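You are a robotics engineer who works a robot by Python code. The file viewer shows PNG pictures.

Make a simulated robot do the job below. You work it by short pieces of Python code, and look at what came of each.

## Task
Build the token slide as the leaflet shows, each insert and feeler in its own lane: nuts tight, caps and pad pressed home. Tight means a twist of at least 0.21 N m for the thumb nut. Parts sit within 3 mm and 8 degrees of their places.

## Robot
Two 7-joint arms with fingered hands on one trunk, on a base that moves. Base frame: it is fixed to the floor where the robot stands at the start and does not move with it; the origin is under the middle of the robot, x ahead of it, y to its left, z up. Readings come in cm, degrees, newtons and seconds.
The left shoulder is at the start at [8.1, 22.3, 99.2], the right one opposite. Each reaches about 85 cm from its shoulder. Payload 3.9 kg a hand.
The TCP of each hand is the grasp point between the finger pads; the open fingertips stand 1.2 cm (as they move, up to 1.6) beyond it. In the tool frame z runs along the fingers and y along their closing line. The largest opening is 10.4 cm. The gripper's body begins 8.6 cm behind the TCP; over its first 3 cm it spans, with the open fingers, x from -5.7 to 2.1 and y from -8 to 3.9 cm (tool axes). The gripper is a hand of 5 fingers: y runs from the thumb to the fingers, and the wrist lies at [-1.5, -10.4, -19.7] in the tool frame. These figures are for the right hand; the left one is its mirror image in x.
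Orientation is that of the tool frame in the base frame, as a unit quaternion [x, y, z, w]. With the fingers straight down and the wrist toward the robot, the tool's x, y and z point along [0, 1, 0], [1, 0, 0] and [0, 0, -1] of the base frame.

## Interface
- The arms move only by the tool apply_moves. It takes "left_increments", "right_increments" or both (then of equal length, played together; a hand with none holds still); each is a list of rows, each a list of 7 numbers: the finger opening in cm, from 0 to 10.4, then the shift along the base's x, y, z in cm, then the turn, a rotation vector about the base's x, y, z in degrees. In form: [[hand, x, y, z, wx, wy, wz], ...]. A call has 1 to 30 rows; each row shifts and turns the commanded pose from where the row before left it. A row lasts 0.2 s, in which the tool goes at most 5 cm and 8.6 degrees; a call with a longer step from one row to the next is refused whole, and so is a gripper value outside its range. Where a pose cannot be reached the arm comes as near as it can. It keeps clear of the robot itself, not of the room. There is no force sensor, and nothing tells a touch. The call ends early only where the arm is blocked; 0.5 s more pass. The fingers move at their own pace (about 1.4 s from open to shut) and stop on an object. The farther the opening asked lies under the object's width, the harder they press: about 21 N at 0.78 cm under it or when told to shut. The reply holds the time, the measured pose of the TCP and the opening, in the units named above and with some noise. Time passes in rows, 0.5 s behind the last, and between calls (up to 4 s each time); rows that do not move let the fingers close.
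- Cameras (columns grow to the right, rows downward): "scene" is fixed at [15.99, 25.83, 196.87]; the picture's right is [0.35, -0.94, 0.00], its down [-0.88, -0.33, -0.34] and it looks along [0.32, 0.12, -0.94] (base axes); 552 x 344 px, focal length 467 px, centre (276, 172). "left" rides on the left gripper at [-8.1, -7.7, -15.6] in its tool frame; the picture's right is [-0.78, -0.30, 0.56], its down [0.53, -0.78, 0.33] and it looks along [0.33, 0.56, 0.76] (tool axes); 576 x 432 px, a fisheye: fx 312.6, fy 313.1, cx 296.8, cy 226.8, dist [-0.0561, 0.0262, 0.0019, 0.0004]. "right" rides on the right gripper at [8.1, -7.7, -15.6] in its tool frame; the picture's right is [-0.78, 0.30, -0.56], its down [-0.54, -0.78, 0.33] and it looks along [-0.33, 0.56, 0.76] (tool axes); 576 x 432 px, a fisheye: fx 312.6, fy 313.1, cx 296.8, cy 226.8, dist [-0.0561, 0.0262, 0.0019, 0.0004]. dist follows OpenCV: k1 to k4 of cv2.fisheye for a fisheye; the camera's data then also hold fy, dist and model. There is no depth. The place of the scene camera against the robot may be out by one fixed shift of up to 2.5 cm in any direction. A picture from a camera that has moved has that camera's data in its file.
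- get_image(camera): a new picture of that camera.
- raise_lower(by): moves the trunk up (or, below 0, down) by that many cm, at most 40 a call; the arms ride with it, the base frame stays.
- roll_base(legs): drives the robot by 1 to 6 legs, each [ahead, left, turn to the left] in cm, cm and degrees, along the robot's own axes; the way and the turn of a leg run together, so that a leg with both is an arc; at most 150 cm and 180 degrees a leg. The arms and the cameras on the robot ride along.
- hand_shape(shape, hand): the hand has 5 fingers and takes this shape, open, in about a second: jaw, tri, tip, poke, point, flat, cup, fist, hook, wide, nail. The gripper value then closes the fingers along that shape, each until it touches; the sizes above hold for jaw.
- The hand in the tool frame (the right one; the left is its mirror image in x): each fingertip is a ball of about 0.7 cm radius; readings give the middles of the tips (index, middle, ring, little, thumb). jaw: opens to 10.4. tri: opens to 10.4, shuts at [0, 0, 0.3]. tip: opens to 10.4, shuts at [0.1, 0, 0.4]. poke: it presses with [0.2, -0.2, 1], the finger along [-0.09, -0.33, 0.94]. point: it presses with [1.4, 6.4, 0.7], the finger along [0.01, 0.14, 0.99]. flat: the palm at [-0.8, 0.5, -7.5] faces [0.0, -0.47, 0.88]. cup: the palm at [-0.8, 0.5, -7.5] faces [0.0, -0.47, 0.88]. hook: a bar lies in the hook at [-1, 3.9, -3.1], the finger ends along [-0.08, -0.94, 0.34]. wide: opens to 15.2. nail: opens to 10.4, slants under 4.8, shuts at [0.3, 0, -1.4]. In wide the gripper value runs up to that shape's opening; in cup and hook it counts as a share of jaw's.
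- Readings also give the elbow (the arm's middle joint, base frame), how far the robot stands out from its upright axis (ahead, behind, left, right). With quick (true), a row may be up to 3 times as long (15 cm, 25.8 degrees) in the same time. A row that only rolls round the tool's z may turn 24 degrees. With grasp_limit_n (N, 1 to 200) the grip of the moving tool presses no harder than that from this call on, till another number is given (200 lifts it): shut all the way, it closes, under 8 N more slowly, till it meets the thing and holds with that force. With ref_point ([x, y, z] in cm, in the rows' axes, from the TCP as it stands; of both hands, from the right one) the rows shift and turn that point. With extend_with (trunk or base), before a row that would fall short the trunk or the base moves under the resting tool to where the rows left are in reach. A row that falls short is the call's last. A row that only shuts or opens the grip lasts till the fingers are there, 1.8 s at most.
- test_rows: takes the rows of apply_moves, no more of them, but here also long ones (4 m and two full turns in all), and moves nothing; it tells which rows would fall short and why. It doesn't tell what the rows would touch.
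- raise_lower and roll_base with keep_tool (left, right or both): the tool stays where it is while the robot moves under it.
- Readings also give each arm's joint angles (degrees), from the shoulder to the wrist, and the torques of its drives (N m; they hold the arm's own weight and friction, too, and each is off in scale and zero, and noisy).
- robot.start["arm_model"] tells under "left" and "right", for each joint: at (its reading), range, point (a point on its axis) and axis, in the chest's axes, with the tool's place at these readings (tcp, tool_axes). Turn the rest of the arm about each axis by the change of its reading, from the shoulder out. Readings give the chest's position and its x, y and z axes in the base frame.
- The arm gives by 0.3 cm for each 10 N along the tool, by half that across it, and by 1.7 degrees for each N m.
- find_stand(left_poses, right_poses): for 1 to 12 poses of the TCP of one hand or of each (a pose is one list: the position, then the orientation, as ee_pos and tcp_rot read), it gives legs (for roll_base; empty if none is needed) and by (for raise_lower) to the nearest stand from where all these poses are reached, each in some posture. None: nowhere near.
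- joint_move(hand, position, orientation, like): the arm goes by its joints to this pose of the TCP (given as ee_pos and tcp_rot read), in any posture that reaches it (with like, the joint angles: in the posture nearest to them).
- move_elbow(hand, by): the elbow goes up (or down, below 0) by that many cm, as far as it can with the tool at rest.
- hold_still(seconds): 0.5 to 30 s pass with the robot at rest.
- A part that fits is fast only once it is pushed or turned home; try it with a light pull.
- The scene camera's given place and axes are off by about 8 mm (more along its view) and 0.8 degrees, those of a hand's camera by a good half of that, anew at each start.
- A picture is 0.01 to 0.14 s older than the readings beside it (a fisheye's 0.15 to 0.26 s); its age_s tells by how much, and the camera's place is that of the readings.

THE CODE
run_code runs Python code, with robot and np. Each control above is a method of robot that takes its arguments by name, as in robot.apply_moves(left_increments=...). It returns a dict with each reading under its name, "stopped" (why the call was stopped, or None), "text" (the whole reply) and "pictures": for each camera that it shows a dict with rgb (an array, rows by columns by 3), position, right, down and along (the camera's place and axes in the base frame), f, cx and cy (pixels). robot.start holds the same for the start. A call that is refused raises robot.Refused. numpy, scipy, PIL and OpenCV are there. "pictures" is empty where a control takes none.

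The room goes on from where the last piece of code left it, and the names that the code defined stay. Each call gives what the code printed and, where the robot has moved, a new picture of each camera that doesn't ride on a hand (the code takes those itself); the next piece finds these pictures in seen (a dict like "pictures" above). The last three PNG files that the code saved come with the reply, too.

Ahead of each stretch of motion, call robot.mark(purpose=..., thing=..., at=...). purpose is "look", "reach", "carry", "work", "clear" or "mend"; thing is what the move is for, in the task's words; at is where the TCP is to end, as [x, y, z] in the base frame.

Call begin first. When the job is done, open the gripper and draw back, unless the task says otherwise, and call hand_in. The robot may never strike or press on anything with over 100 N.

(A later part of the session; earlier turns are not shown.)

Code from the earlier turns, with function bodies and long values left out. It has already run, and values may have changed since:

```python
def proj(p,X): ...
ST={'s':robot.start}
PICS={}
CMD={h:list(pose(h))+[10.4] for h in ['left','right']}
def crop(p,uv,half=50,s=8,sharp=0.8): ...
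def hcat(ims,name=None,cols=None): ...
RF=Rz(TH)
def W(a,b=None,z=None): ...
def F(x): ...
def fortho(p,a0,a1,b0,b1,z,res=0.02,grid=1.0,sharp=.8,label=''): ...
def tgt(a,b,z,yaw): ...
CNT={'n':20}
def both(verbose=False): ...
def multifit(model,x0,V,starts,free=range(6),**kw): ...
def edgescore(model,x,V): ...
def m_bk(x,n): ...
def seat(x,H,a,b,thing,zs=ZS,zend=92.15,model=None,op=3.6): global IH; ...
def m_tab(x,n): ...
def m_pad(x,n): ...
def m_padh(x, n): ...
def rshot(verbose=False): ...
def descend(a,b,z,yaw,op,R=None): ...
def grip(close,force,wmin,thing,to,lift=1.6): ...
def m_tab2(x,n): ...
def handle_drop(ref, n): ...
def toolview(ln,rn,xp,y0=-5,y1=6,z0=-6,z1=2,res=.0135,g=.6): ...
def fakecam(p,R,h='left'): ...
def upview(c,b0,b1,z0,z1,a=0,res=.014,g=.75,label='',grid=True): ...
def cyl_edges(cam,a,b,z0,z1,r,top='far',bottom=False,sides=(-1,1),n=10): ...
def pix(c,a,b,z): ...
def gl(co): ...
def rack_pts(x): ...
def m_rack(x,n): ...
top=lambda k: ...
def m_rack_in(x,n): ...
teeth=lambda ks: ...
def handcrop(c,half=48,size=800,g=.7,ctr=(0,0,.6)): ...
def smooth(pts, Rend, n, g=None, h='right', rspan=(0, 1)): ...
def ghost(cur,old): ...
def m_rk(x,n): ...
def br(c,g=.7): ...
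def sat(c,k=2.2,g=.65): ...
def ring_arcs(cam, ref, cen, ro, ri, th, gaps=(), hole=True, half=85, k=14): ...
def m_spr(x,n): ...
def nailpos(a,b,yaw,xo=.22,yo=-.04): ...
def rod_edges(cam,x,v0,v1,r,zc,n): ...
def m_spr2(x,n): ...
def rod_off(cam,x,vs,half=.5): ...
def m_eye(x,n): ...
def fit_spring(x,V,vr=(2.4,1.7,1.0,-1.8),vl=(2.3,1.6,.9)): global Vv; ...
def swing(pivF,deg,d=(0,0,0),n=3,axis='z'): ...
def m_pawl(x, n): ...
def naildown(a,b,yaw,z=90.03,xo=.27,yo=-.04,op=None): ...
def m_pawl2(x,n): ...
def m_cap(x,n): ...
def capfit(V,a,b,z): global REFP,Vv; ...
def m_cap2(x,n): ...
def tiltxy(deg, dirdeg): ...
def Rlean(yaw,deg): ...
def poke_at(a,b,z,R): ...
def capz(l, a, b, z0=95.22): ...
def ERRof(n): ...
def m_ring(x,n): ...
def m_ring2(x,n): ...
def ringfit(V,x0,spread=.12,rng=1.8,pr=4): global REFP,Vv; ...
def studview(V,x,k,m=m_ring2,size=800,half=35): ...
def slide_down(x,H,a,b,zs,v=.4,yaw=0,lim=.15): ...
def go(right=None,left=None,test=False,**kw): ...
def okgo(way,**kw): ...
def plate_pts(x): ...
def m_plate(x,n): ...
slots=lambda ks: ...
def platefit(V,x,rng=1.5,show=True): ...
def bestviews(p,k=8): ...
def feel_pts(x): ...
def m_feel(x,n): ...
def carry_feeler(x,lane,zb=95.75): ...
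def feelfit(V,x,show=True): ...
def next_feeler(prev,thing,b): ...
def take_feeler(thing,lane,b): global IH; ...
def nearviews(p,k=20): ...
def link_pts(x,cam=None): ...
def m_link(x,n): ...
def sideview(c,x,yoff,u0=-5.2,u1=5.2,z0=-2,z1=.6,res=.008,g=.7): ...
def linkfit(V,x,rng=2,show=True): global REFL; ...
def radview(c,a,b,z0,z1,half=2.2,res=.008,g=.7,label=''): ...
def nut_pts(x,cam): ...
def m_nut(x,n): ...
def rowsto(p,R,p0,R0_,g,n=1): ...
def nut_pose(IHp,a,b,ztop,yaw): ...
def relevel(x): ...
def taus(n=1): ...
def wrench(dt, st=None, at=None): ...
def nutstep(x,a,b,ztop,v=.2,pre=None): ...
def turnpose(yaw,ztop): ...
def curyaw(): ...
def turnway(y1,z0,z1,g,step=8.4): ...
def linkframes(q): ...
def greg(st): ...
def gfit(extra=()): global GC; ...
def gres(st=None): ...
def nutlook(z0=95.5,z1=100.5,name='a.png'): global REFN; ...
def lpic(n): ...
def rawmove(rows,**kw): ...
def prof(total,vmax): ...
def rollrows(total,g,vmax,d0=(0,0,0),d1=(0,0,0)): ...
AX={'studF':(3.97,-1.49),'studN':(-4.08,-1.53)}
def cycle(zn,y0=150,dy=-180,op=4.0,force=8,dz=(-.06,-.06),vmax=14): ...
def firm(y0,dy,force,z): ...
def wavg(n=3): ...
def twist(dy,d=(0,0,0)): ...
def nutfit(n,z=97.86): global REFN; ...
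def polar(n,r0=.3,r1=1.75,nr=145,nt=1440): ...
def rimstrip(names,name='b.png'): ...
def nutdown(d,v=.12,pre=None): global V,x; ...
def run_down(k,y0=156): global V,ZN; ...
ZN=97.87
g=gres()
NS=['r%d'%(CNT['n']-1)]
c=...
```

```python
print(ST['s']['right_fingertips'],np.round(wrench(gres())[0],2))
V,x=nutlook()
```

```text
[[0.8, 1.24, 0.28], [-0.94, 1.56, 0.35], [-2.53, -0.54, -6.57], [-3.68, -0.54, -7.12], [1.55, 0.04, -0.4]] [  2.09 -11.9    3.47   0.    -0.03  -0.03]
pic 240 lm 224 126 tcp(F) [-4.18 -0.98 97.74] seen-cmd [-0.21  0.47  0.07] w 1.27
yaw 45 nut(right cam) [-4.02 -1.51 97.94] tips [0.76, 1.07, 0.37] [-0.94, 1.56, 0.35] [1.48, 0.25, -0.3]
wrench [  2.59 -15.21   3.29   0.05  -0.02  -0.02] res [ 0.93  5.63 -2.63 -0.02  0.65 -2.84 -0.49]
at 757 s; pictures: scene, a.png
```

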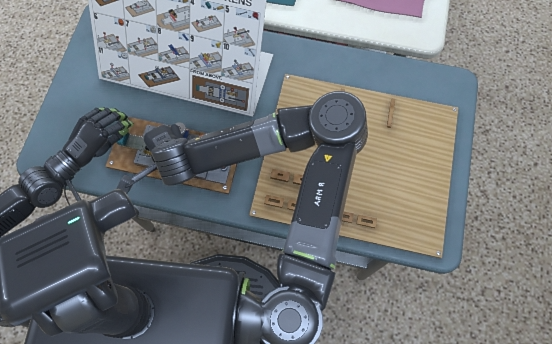

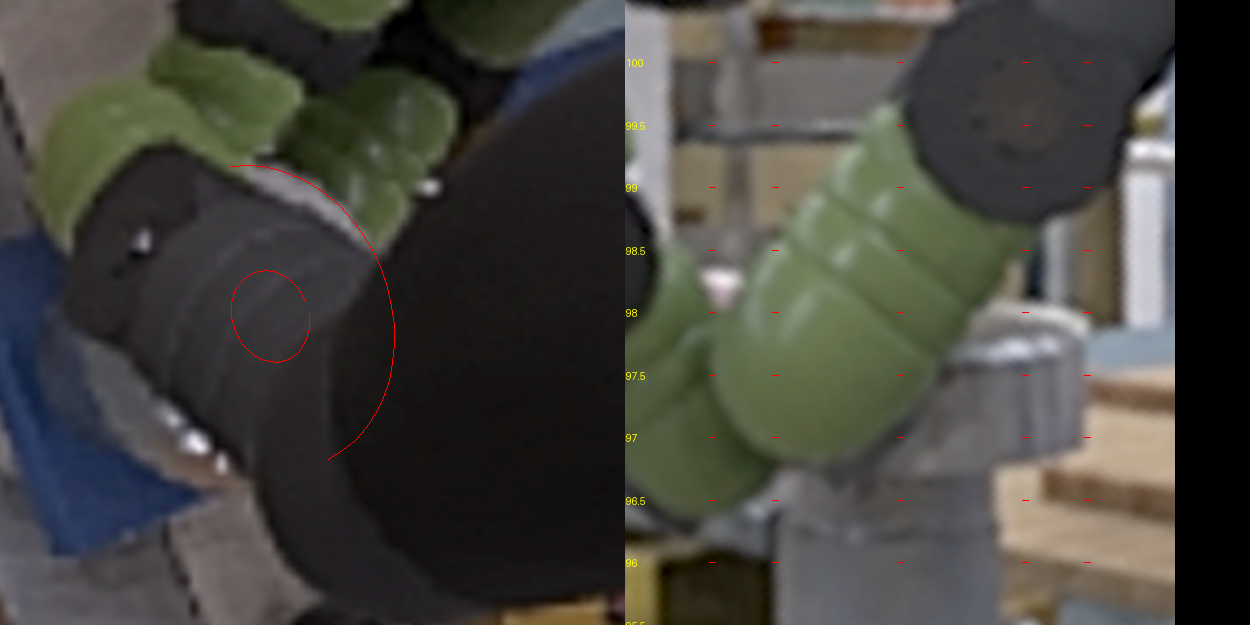

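```python
robot.mark(purpose='clear',thing='second thumb nut',at=list(W(-4.0,-1.5,99.2)))
rawmove([[2.0,0,0,.5,0,0,0],[3.0,0,0,.6,0,0,0],[4.2,0,0,.3,0,0,0],[4.2,0,0,0,0,0,0]],grasp_limit_n=8)
V,x=nutlook()
rimstrip(['r237','r238','r239',list(V)[0]])
for n in ['r231','r232','r233','r234','r235','r236','r237','r238','r239','r209','r213','r214','r215','r216']:
    s=PICS[n]['st']; g=gres(s); w_=wrench(g,s)[0]; R=PICS[n]['cmd'][1]; print(n,np.round(w_,2),'Ftool',np.round(R.T@RF@w_[:3],1),np.round(g,2))
```

```text
pic 241 lm 238 122 tcp(F) [-4.03 -1.56 99.16] seen-cmd [-0.06 -0.11  0.09] w 4.34
yaw 45 nut(right cam) [-4.03 -1.52 97.96] tips [0.85, 2.77, 0.28] [-0.74, 2.86, 0.43] [0.01, -2.96, 0.3]
wrench [ 0.06 -0.   -0.08  0.    0.01  0.01] res [ 0.15 -0.01 -0.06 -0.03  0.01  0.   -0.01]
r231 [ 2.78  0.18  0.24  0.02  0.01 -0.05] Ftool [-2.7 -0.7 -0.2] [ 0.35  1.26  0.36 -1.21 -0.49  0.15 -0.06]
r232 [ 2.71  0.55 -0.56  0.02 -0.05 -0.16] Ftool [-2.8  0.   0.6] [ 0.65  1.04 -0.04 -1.15 -0.52  0.07  0.  ]
r233 [ 2.11  0.02  0.74 -0.01  0.02 -0.08] Ftool [-2.1 -0.1 -0.7] [ 0.52  0.82  0.35 -1.16 -0.29 -0.01  0.01]
r234 [ 3.18  0.56  0.04  0.04 -0.03 -0.18] Ftool [-3.1  0.8 -0. ] [ 0.87  1.42  0.15 -1.45 -0.54 -0.12  0.03]
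r235 [ 3.19  1.21 -0.1   0.02 -0.02 -0.22] Ftool [-2.8  1.9  0.1] [ 0.65  1.25  0.3  -1.57 -0.55 -0.18  0.09]
r236 [ 3.07  1.45  0.44  0.02 -0.03 -0.25] Ftool [-2.3  2.5 -0.4] [ 0.97  1.05  0.54 -1.52 -0.59 -0.19  0.14]
r237 [ 3.22  0.86  0.62  0.01 -0.03 -0.27] Ftool [-2.4  2.3 -0.6] [ 1.    1.19  0.47 -1.56 -0.61 -0.38  0.15]
r238 [ 3.78 -0.99  1.2   0.03 -0.02 -0.27] Ftool [-3.6  1.5 -1.2] [ 1.13  2.1   0.19 -1.69 -0.59 -0.78  0.12]
r239 [ 3.58 -1.53  1.23  0.01 -0.03 -0.32] Ftool [-3.6  1.5 -1.2] [ 1.28  1.89 -0.01 -1.61 -0.51 -0.92  0.15]
r209 [ 2.08 -2.54  1.8   0.    0.04 -0.22] Ftool [-2.8 -1.7 -1.8] [ 1.3   1.78 -0.   -1.42 -0.26 -0.46  0.09]
r213 [ 3.07  0.23  0.74  0.05  0.03 -0.14] Ftool [-2.9  1.2 -0.7] [ 0.95  1.69  0.37 -1.55 -0.42  0.02  0.06]
r214 [-2.79  0.99  0.67  0.02  0.04 -0.2 ] Ftool [ 2.9 -0.4 -0.7] [-0.18 -0.98  0.49  0.97  0.52  0.38  0.29]
r215 [-2.48  3.45 -0.13  0.05  0.02 -0.28] Ftool [3.9 1.6 0.1] [-0.47 -1.29  0.9   0.98  0.42  0.77  0.4 ]
r216 [-3.07  3.62 -0.33  0.03 -0.01 -0.38] Ftool [4.7 0.9 0.3] [-0.61 -1.65  0.83  1.21  0.49  0.78  0.48]
at 758 s; pictures: scene, a.png, b.png
```

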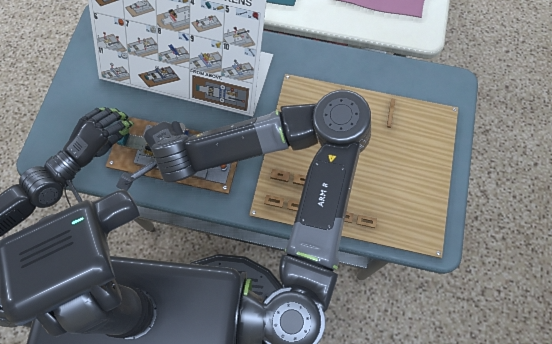

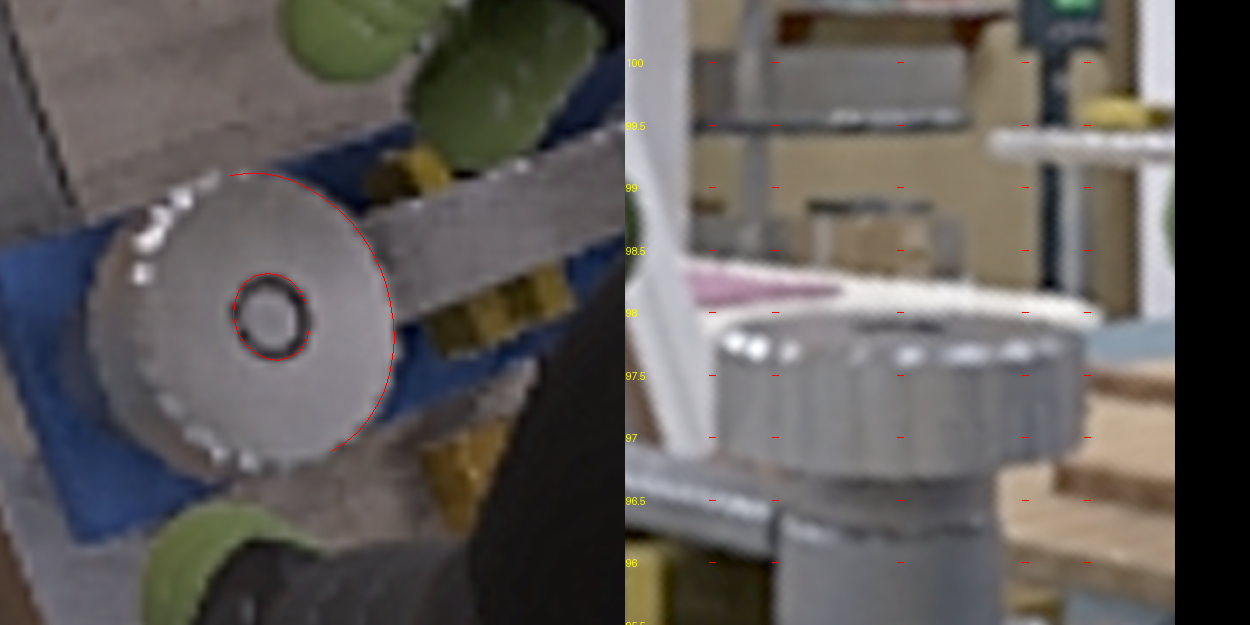

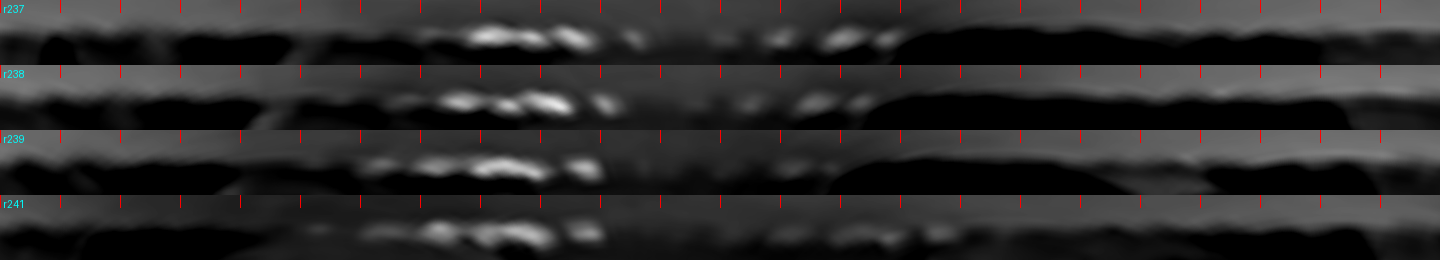

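```python
robot.mark(purpose='clear',thing='token slide',at=list(W(0,-17,108)))
p_,R_=tgt(0,-17,108,80)
okgo([(CMD['right'][0]+[0,0,1.2],None,5,1.2)],show=False) if False else None
way=smooth([CMD['right'][0]+RF@[.2,-.5,3],W(-1.5,-9,106),p_],R_,10,None,rspan=(.15,1))
way=[(p,R,min(10.4,4.2+1.2*k),v) for k,(p,R,g,v) in enumerate(way)]
okgo(way,show=False,grasp_limit_n=200)
V=both(); rn,lnm=list(V)
hcat([fortho(br(V[rn],.85),-8,8,-17,17,94.5,res=.022,label=rn)],'a.png')
im,_=crop(br(V[lnm],.85),proj(V[lnm],W(0,1,94.5)),150,4); im.save('b.png')
```

```text
pic 242 lm 286 184 tcp(F) [ -0.08 -17.07 107.94] seen-cmd [-0.14 -0.18  0.03] w 10.29
at 762 s; pictures: scene, a.png, b.png
```

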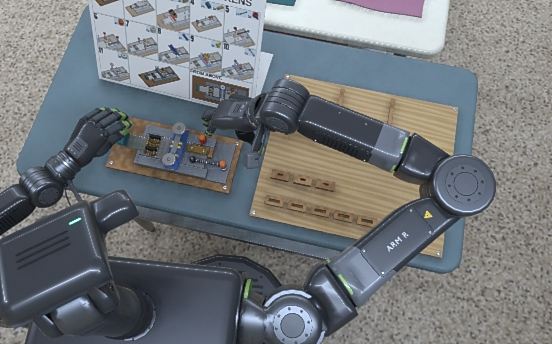

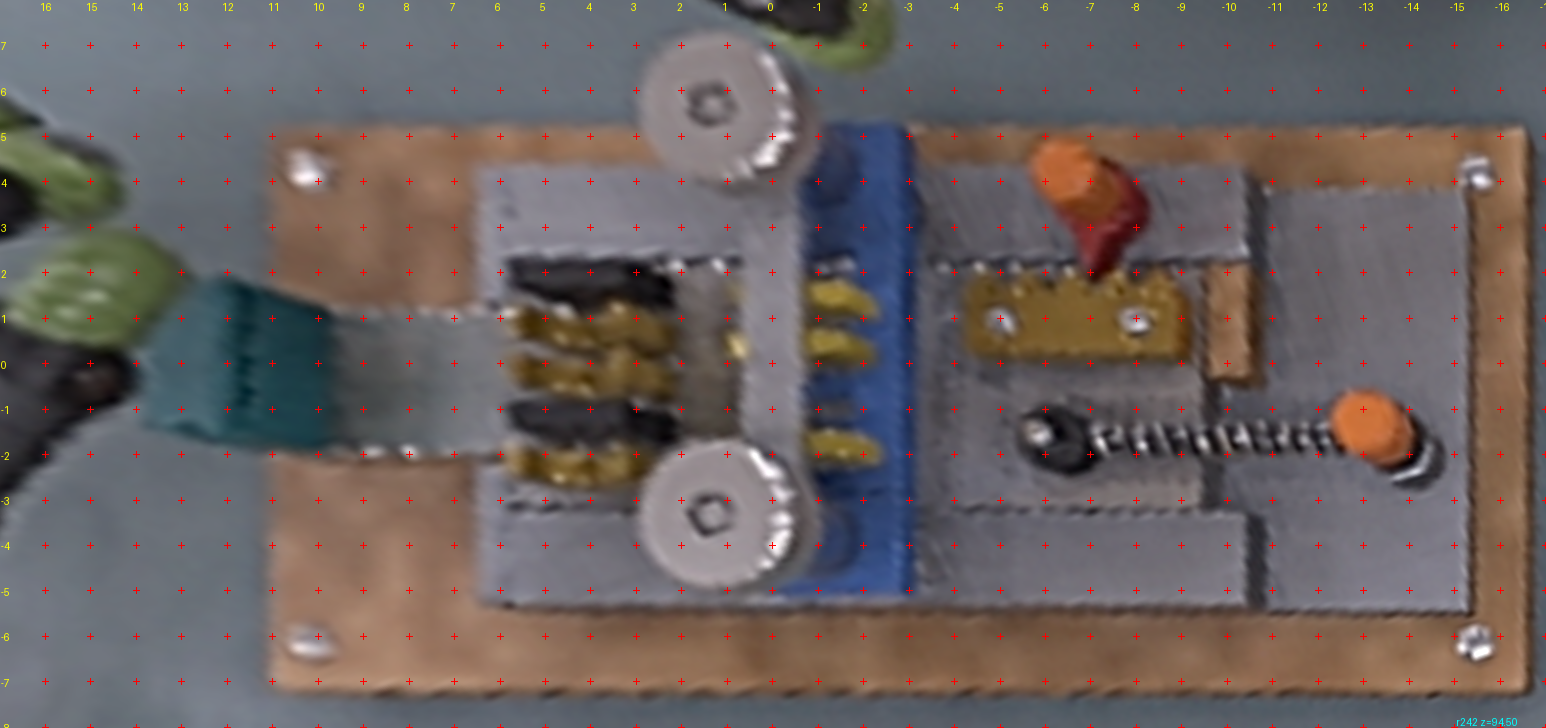

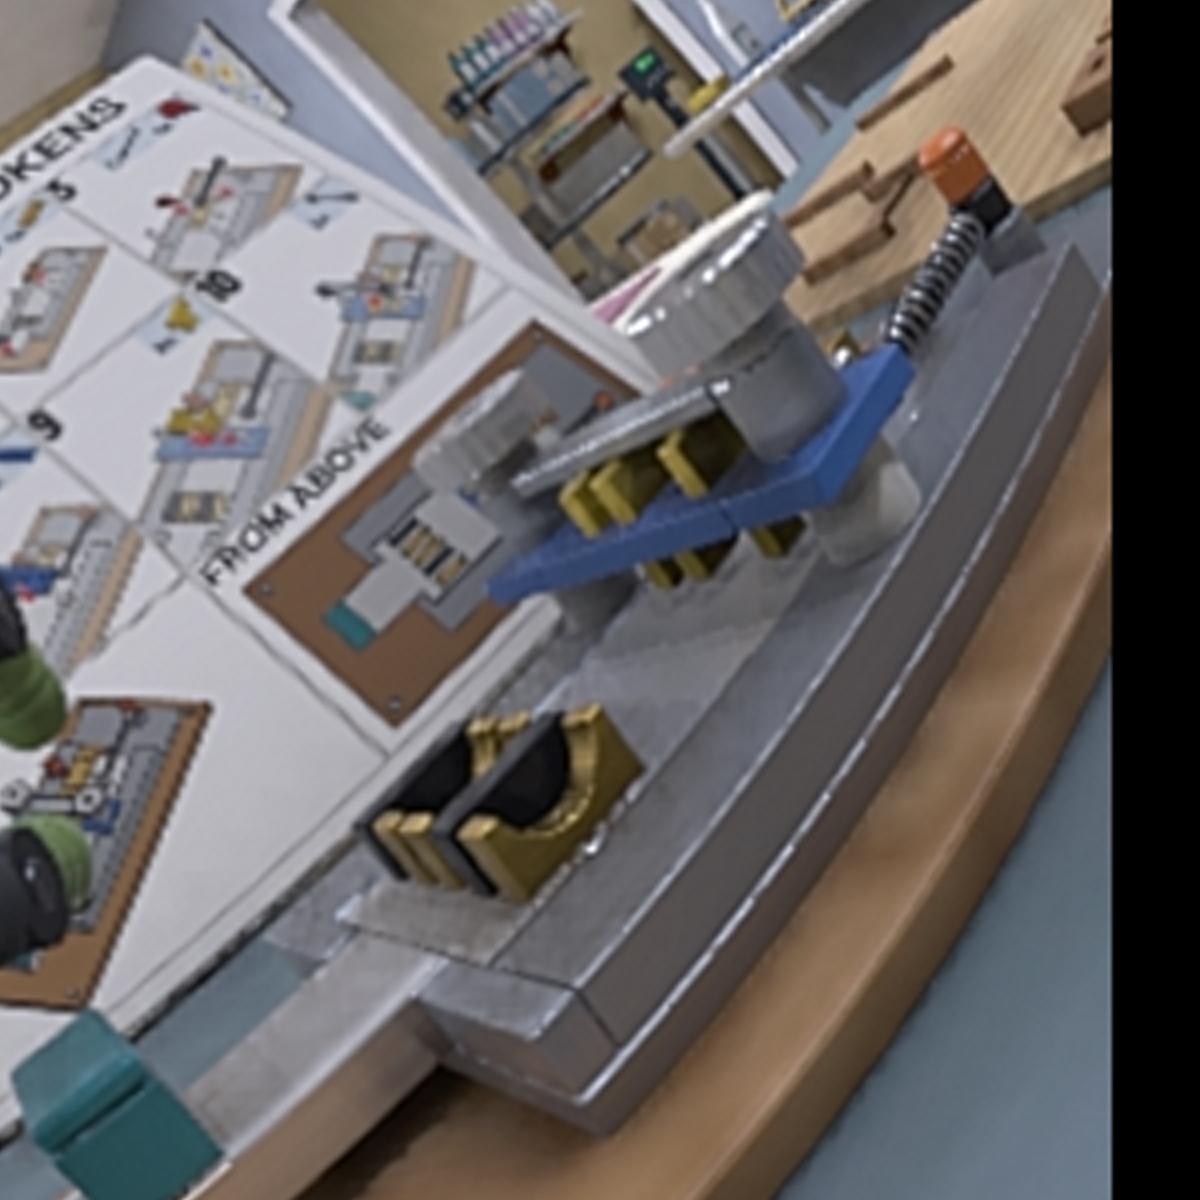

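```python
pl=CMD['left'][0].copy(); pe=pl+RF@[-5,9,11]
robot.mark(purpose='clear',thing='token slide',at=list(pe))
way=smooth([pl+RF@[-.8,1.5,4],pe],CMD['left'][1],9,None,h='left')
way=[(p,R,1.0 if (p-pl)[2]<4.5 else 10.4,v) for p,R,g,v in way]+[(None,None,10.4)]
r=go(left=way,test=True); assert 'every row is in reach' in r['text']
go(left=way,show=False)
V=both(); rn,lnm=list(V)
print(F(ST['s']['left_ee_pos']),ST['s']['left_grip_width'],F(ST['s']['right_ee_pos']),ST['s']['right_grip_width'])
hcat([fortho(br(V[rn],.85),-8,8,-17,17,94.5,res=.022,label=rn)],'a.png')
im,_=crop(br(V[lnm],.85),proj(V[lnm],W(0,0,94.5)),120,4); im.save('b.png')
```

```text
10 rows: every row is in reach
left fingertips at the last pose, as now bent (base frame): [[40.9, 82.3, 110.6], [41.5, 83.8, 110.7], [41.8, 85.4, 111.2], [41.6, 87.1, 112.3], [39.8, 83.6, 108.6]]
pic 243 lm 292 312 tcp(F) [ -0.12 -17.04 107.96] seen-cmd [-0.18 -0.14  0.05] w 10.29
[ -3.83  19.16 109.87] 10.32 [ -0.13 -16.94 107.92] 10.29
at 765 s; pictures: scene, a.png, b.png
```

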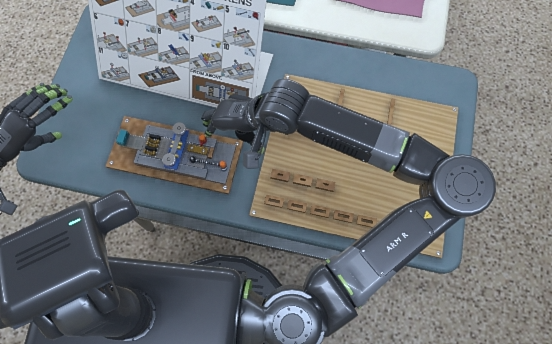

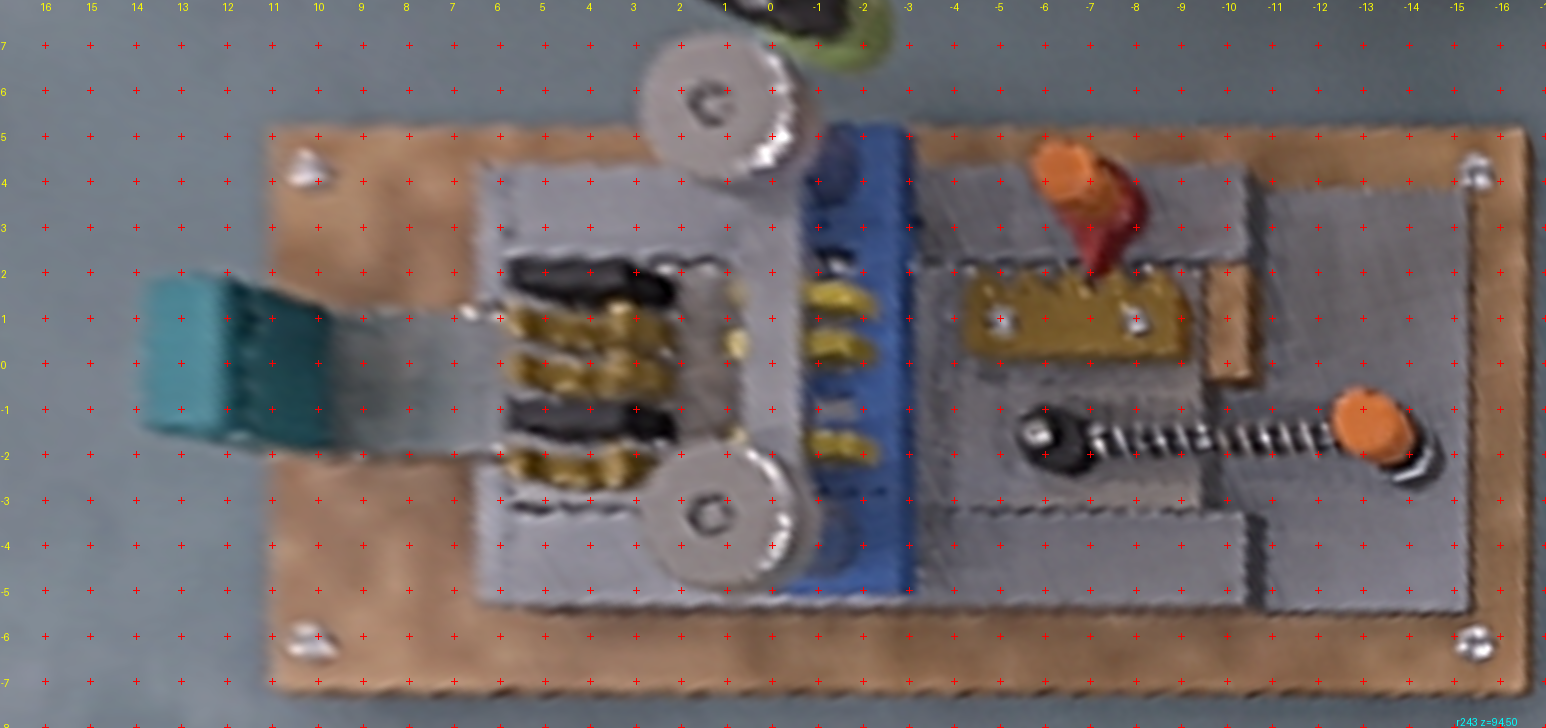

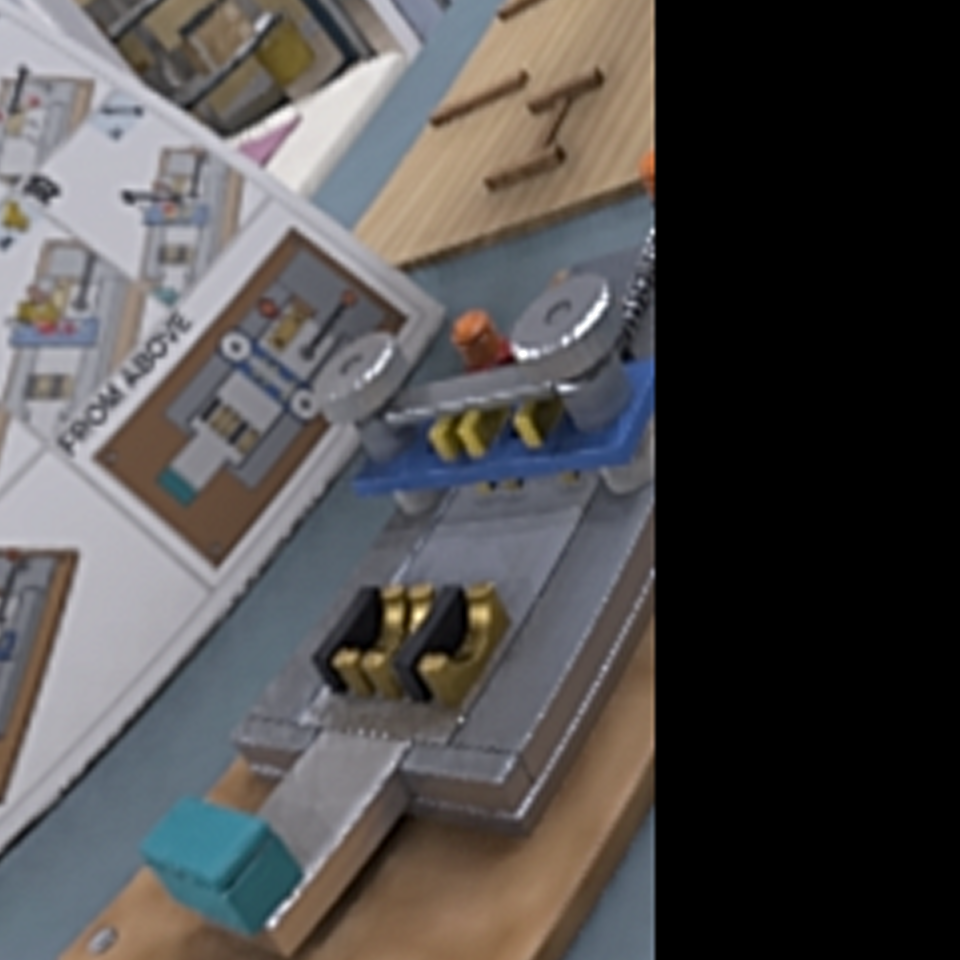

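Request:
hand_in()

```text
Handed in.
```

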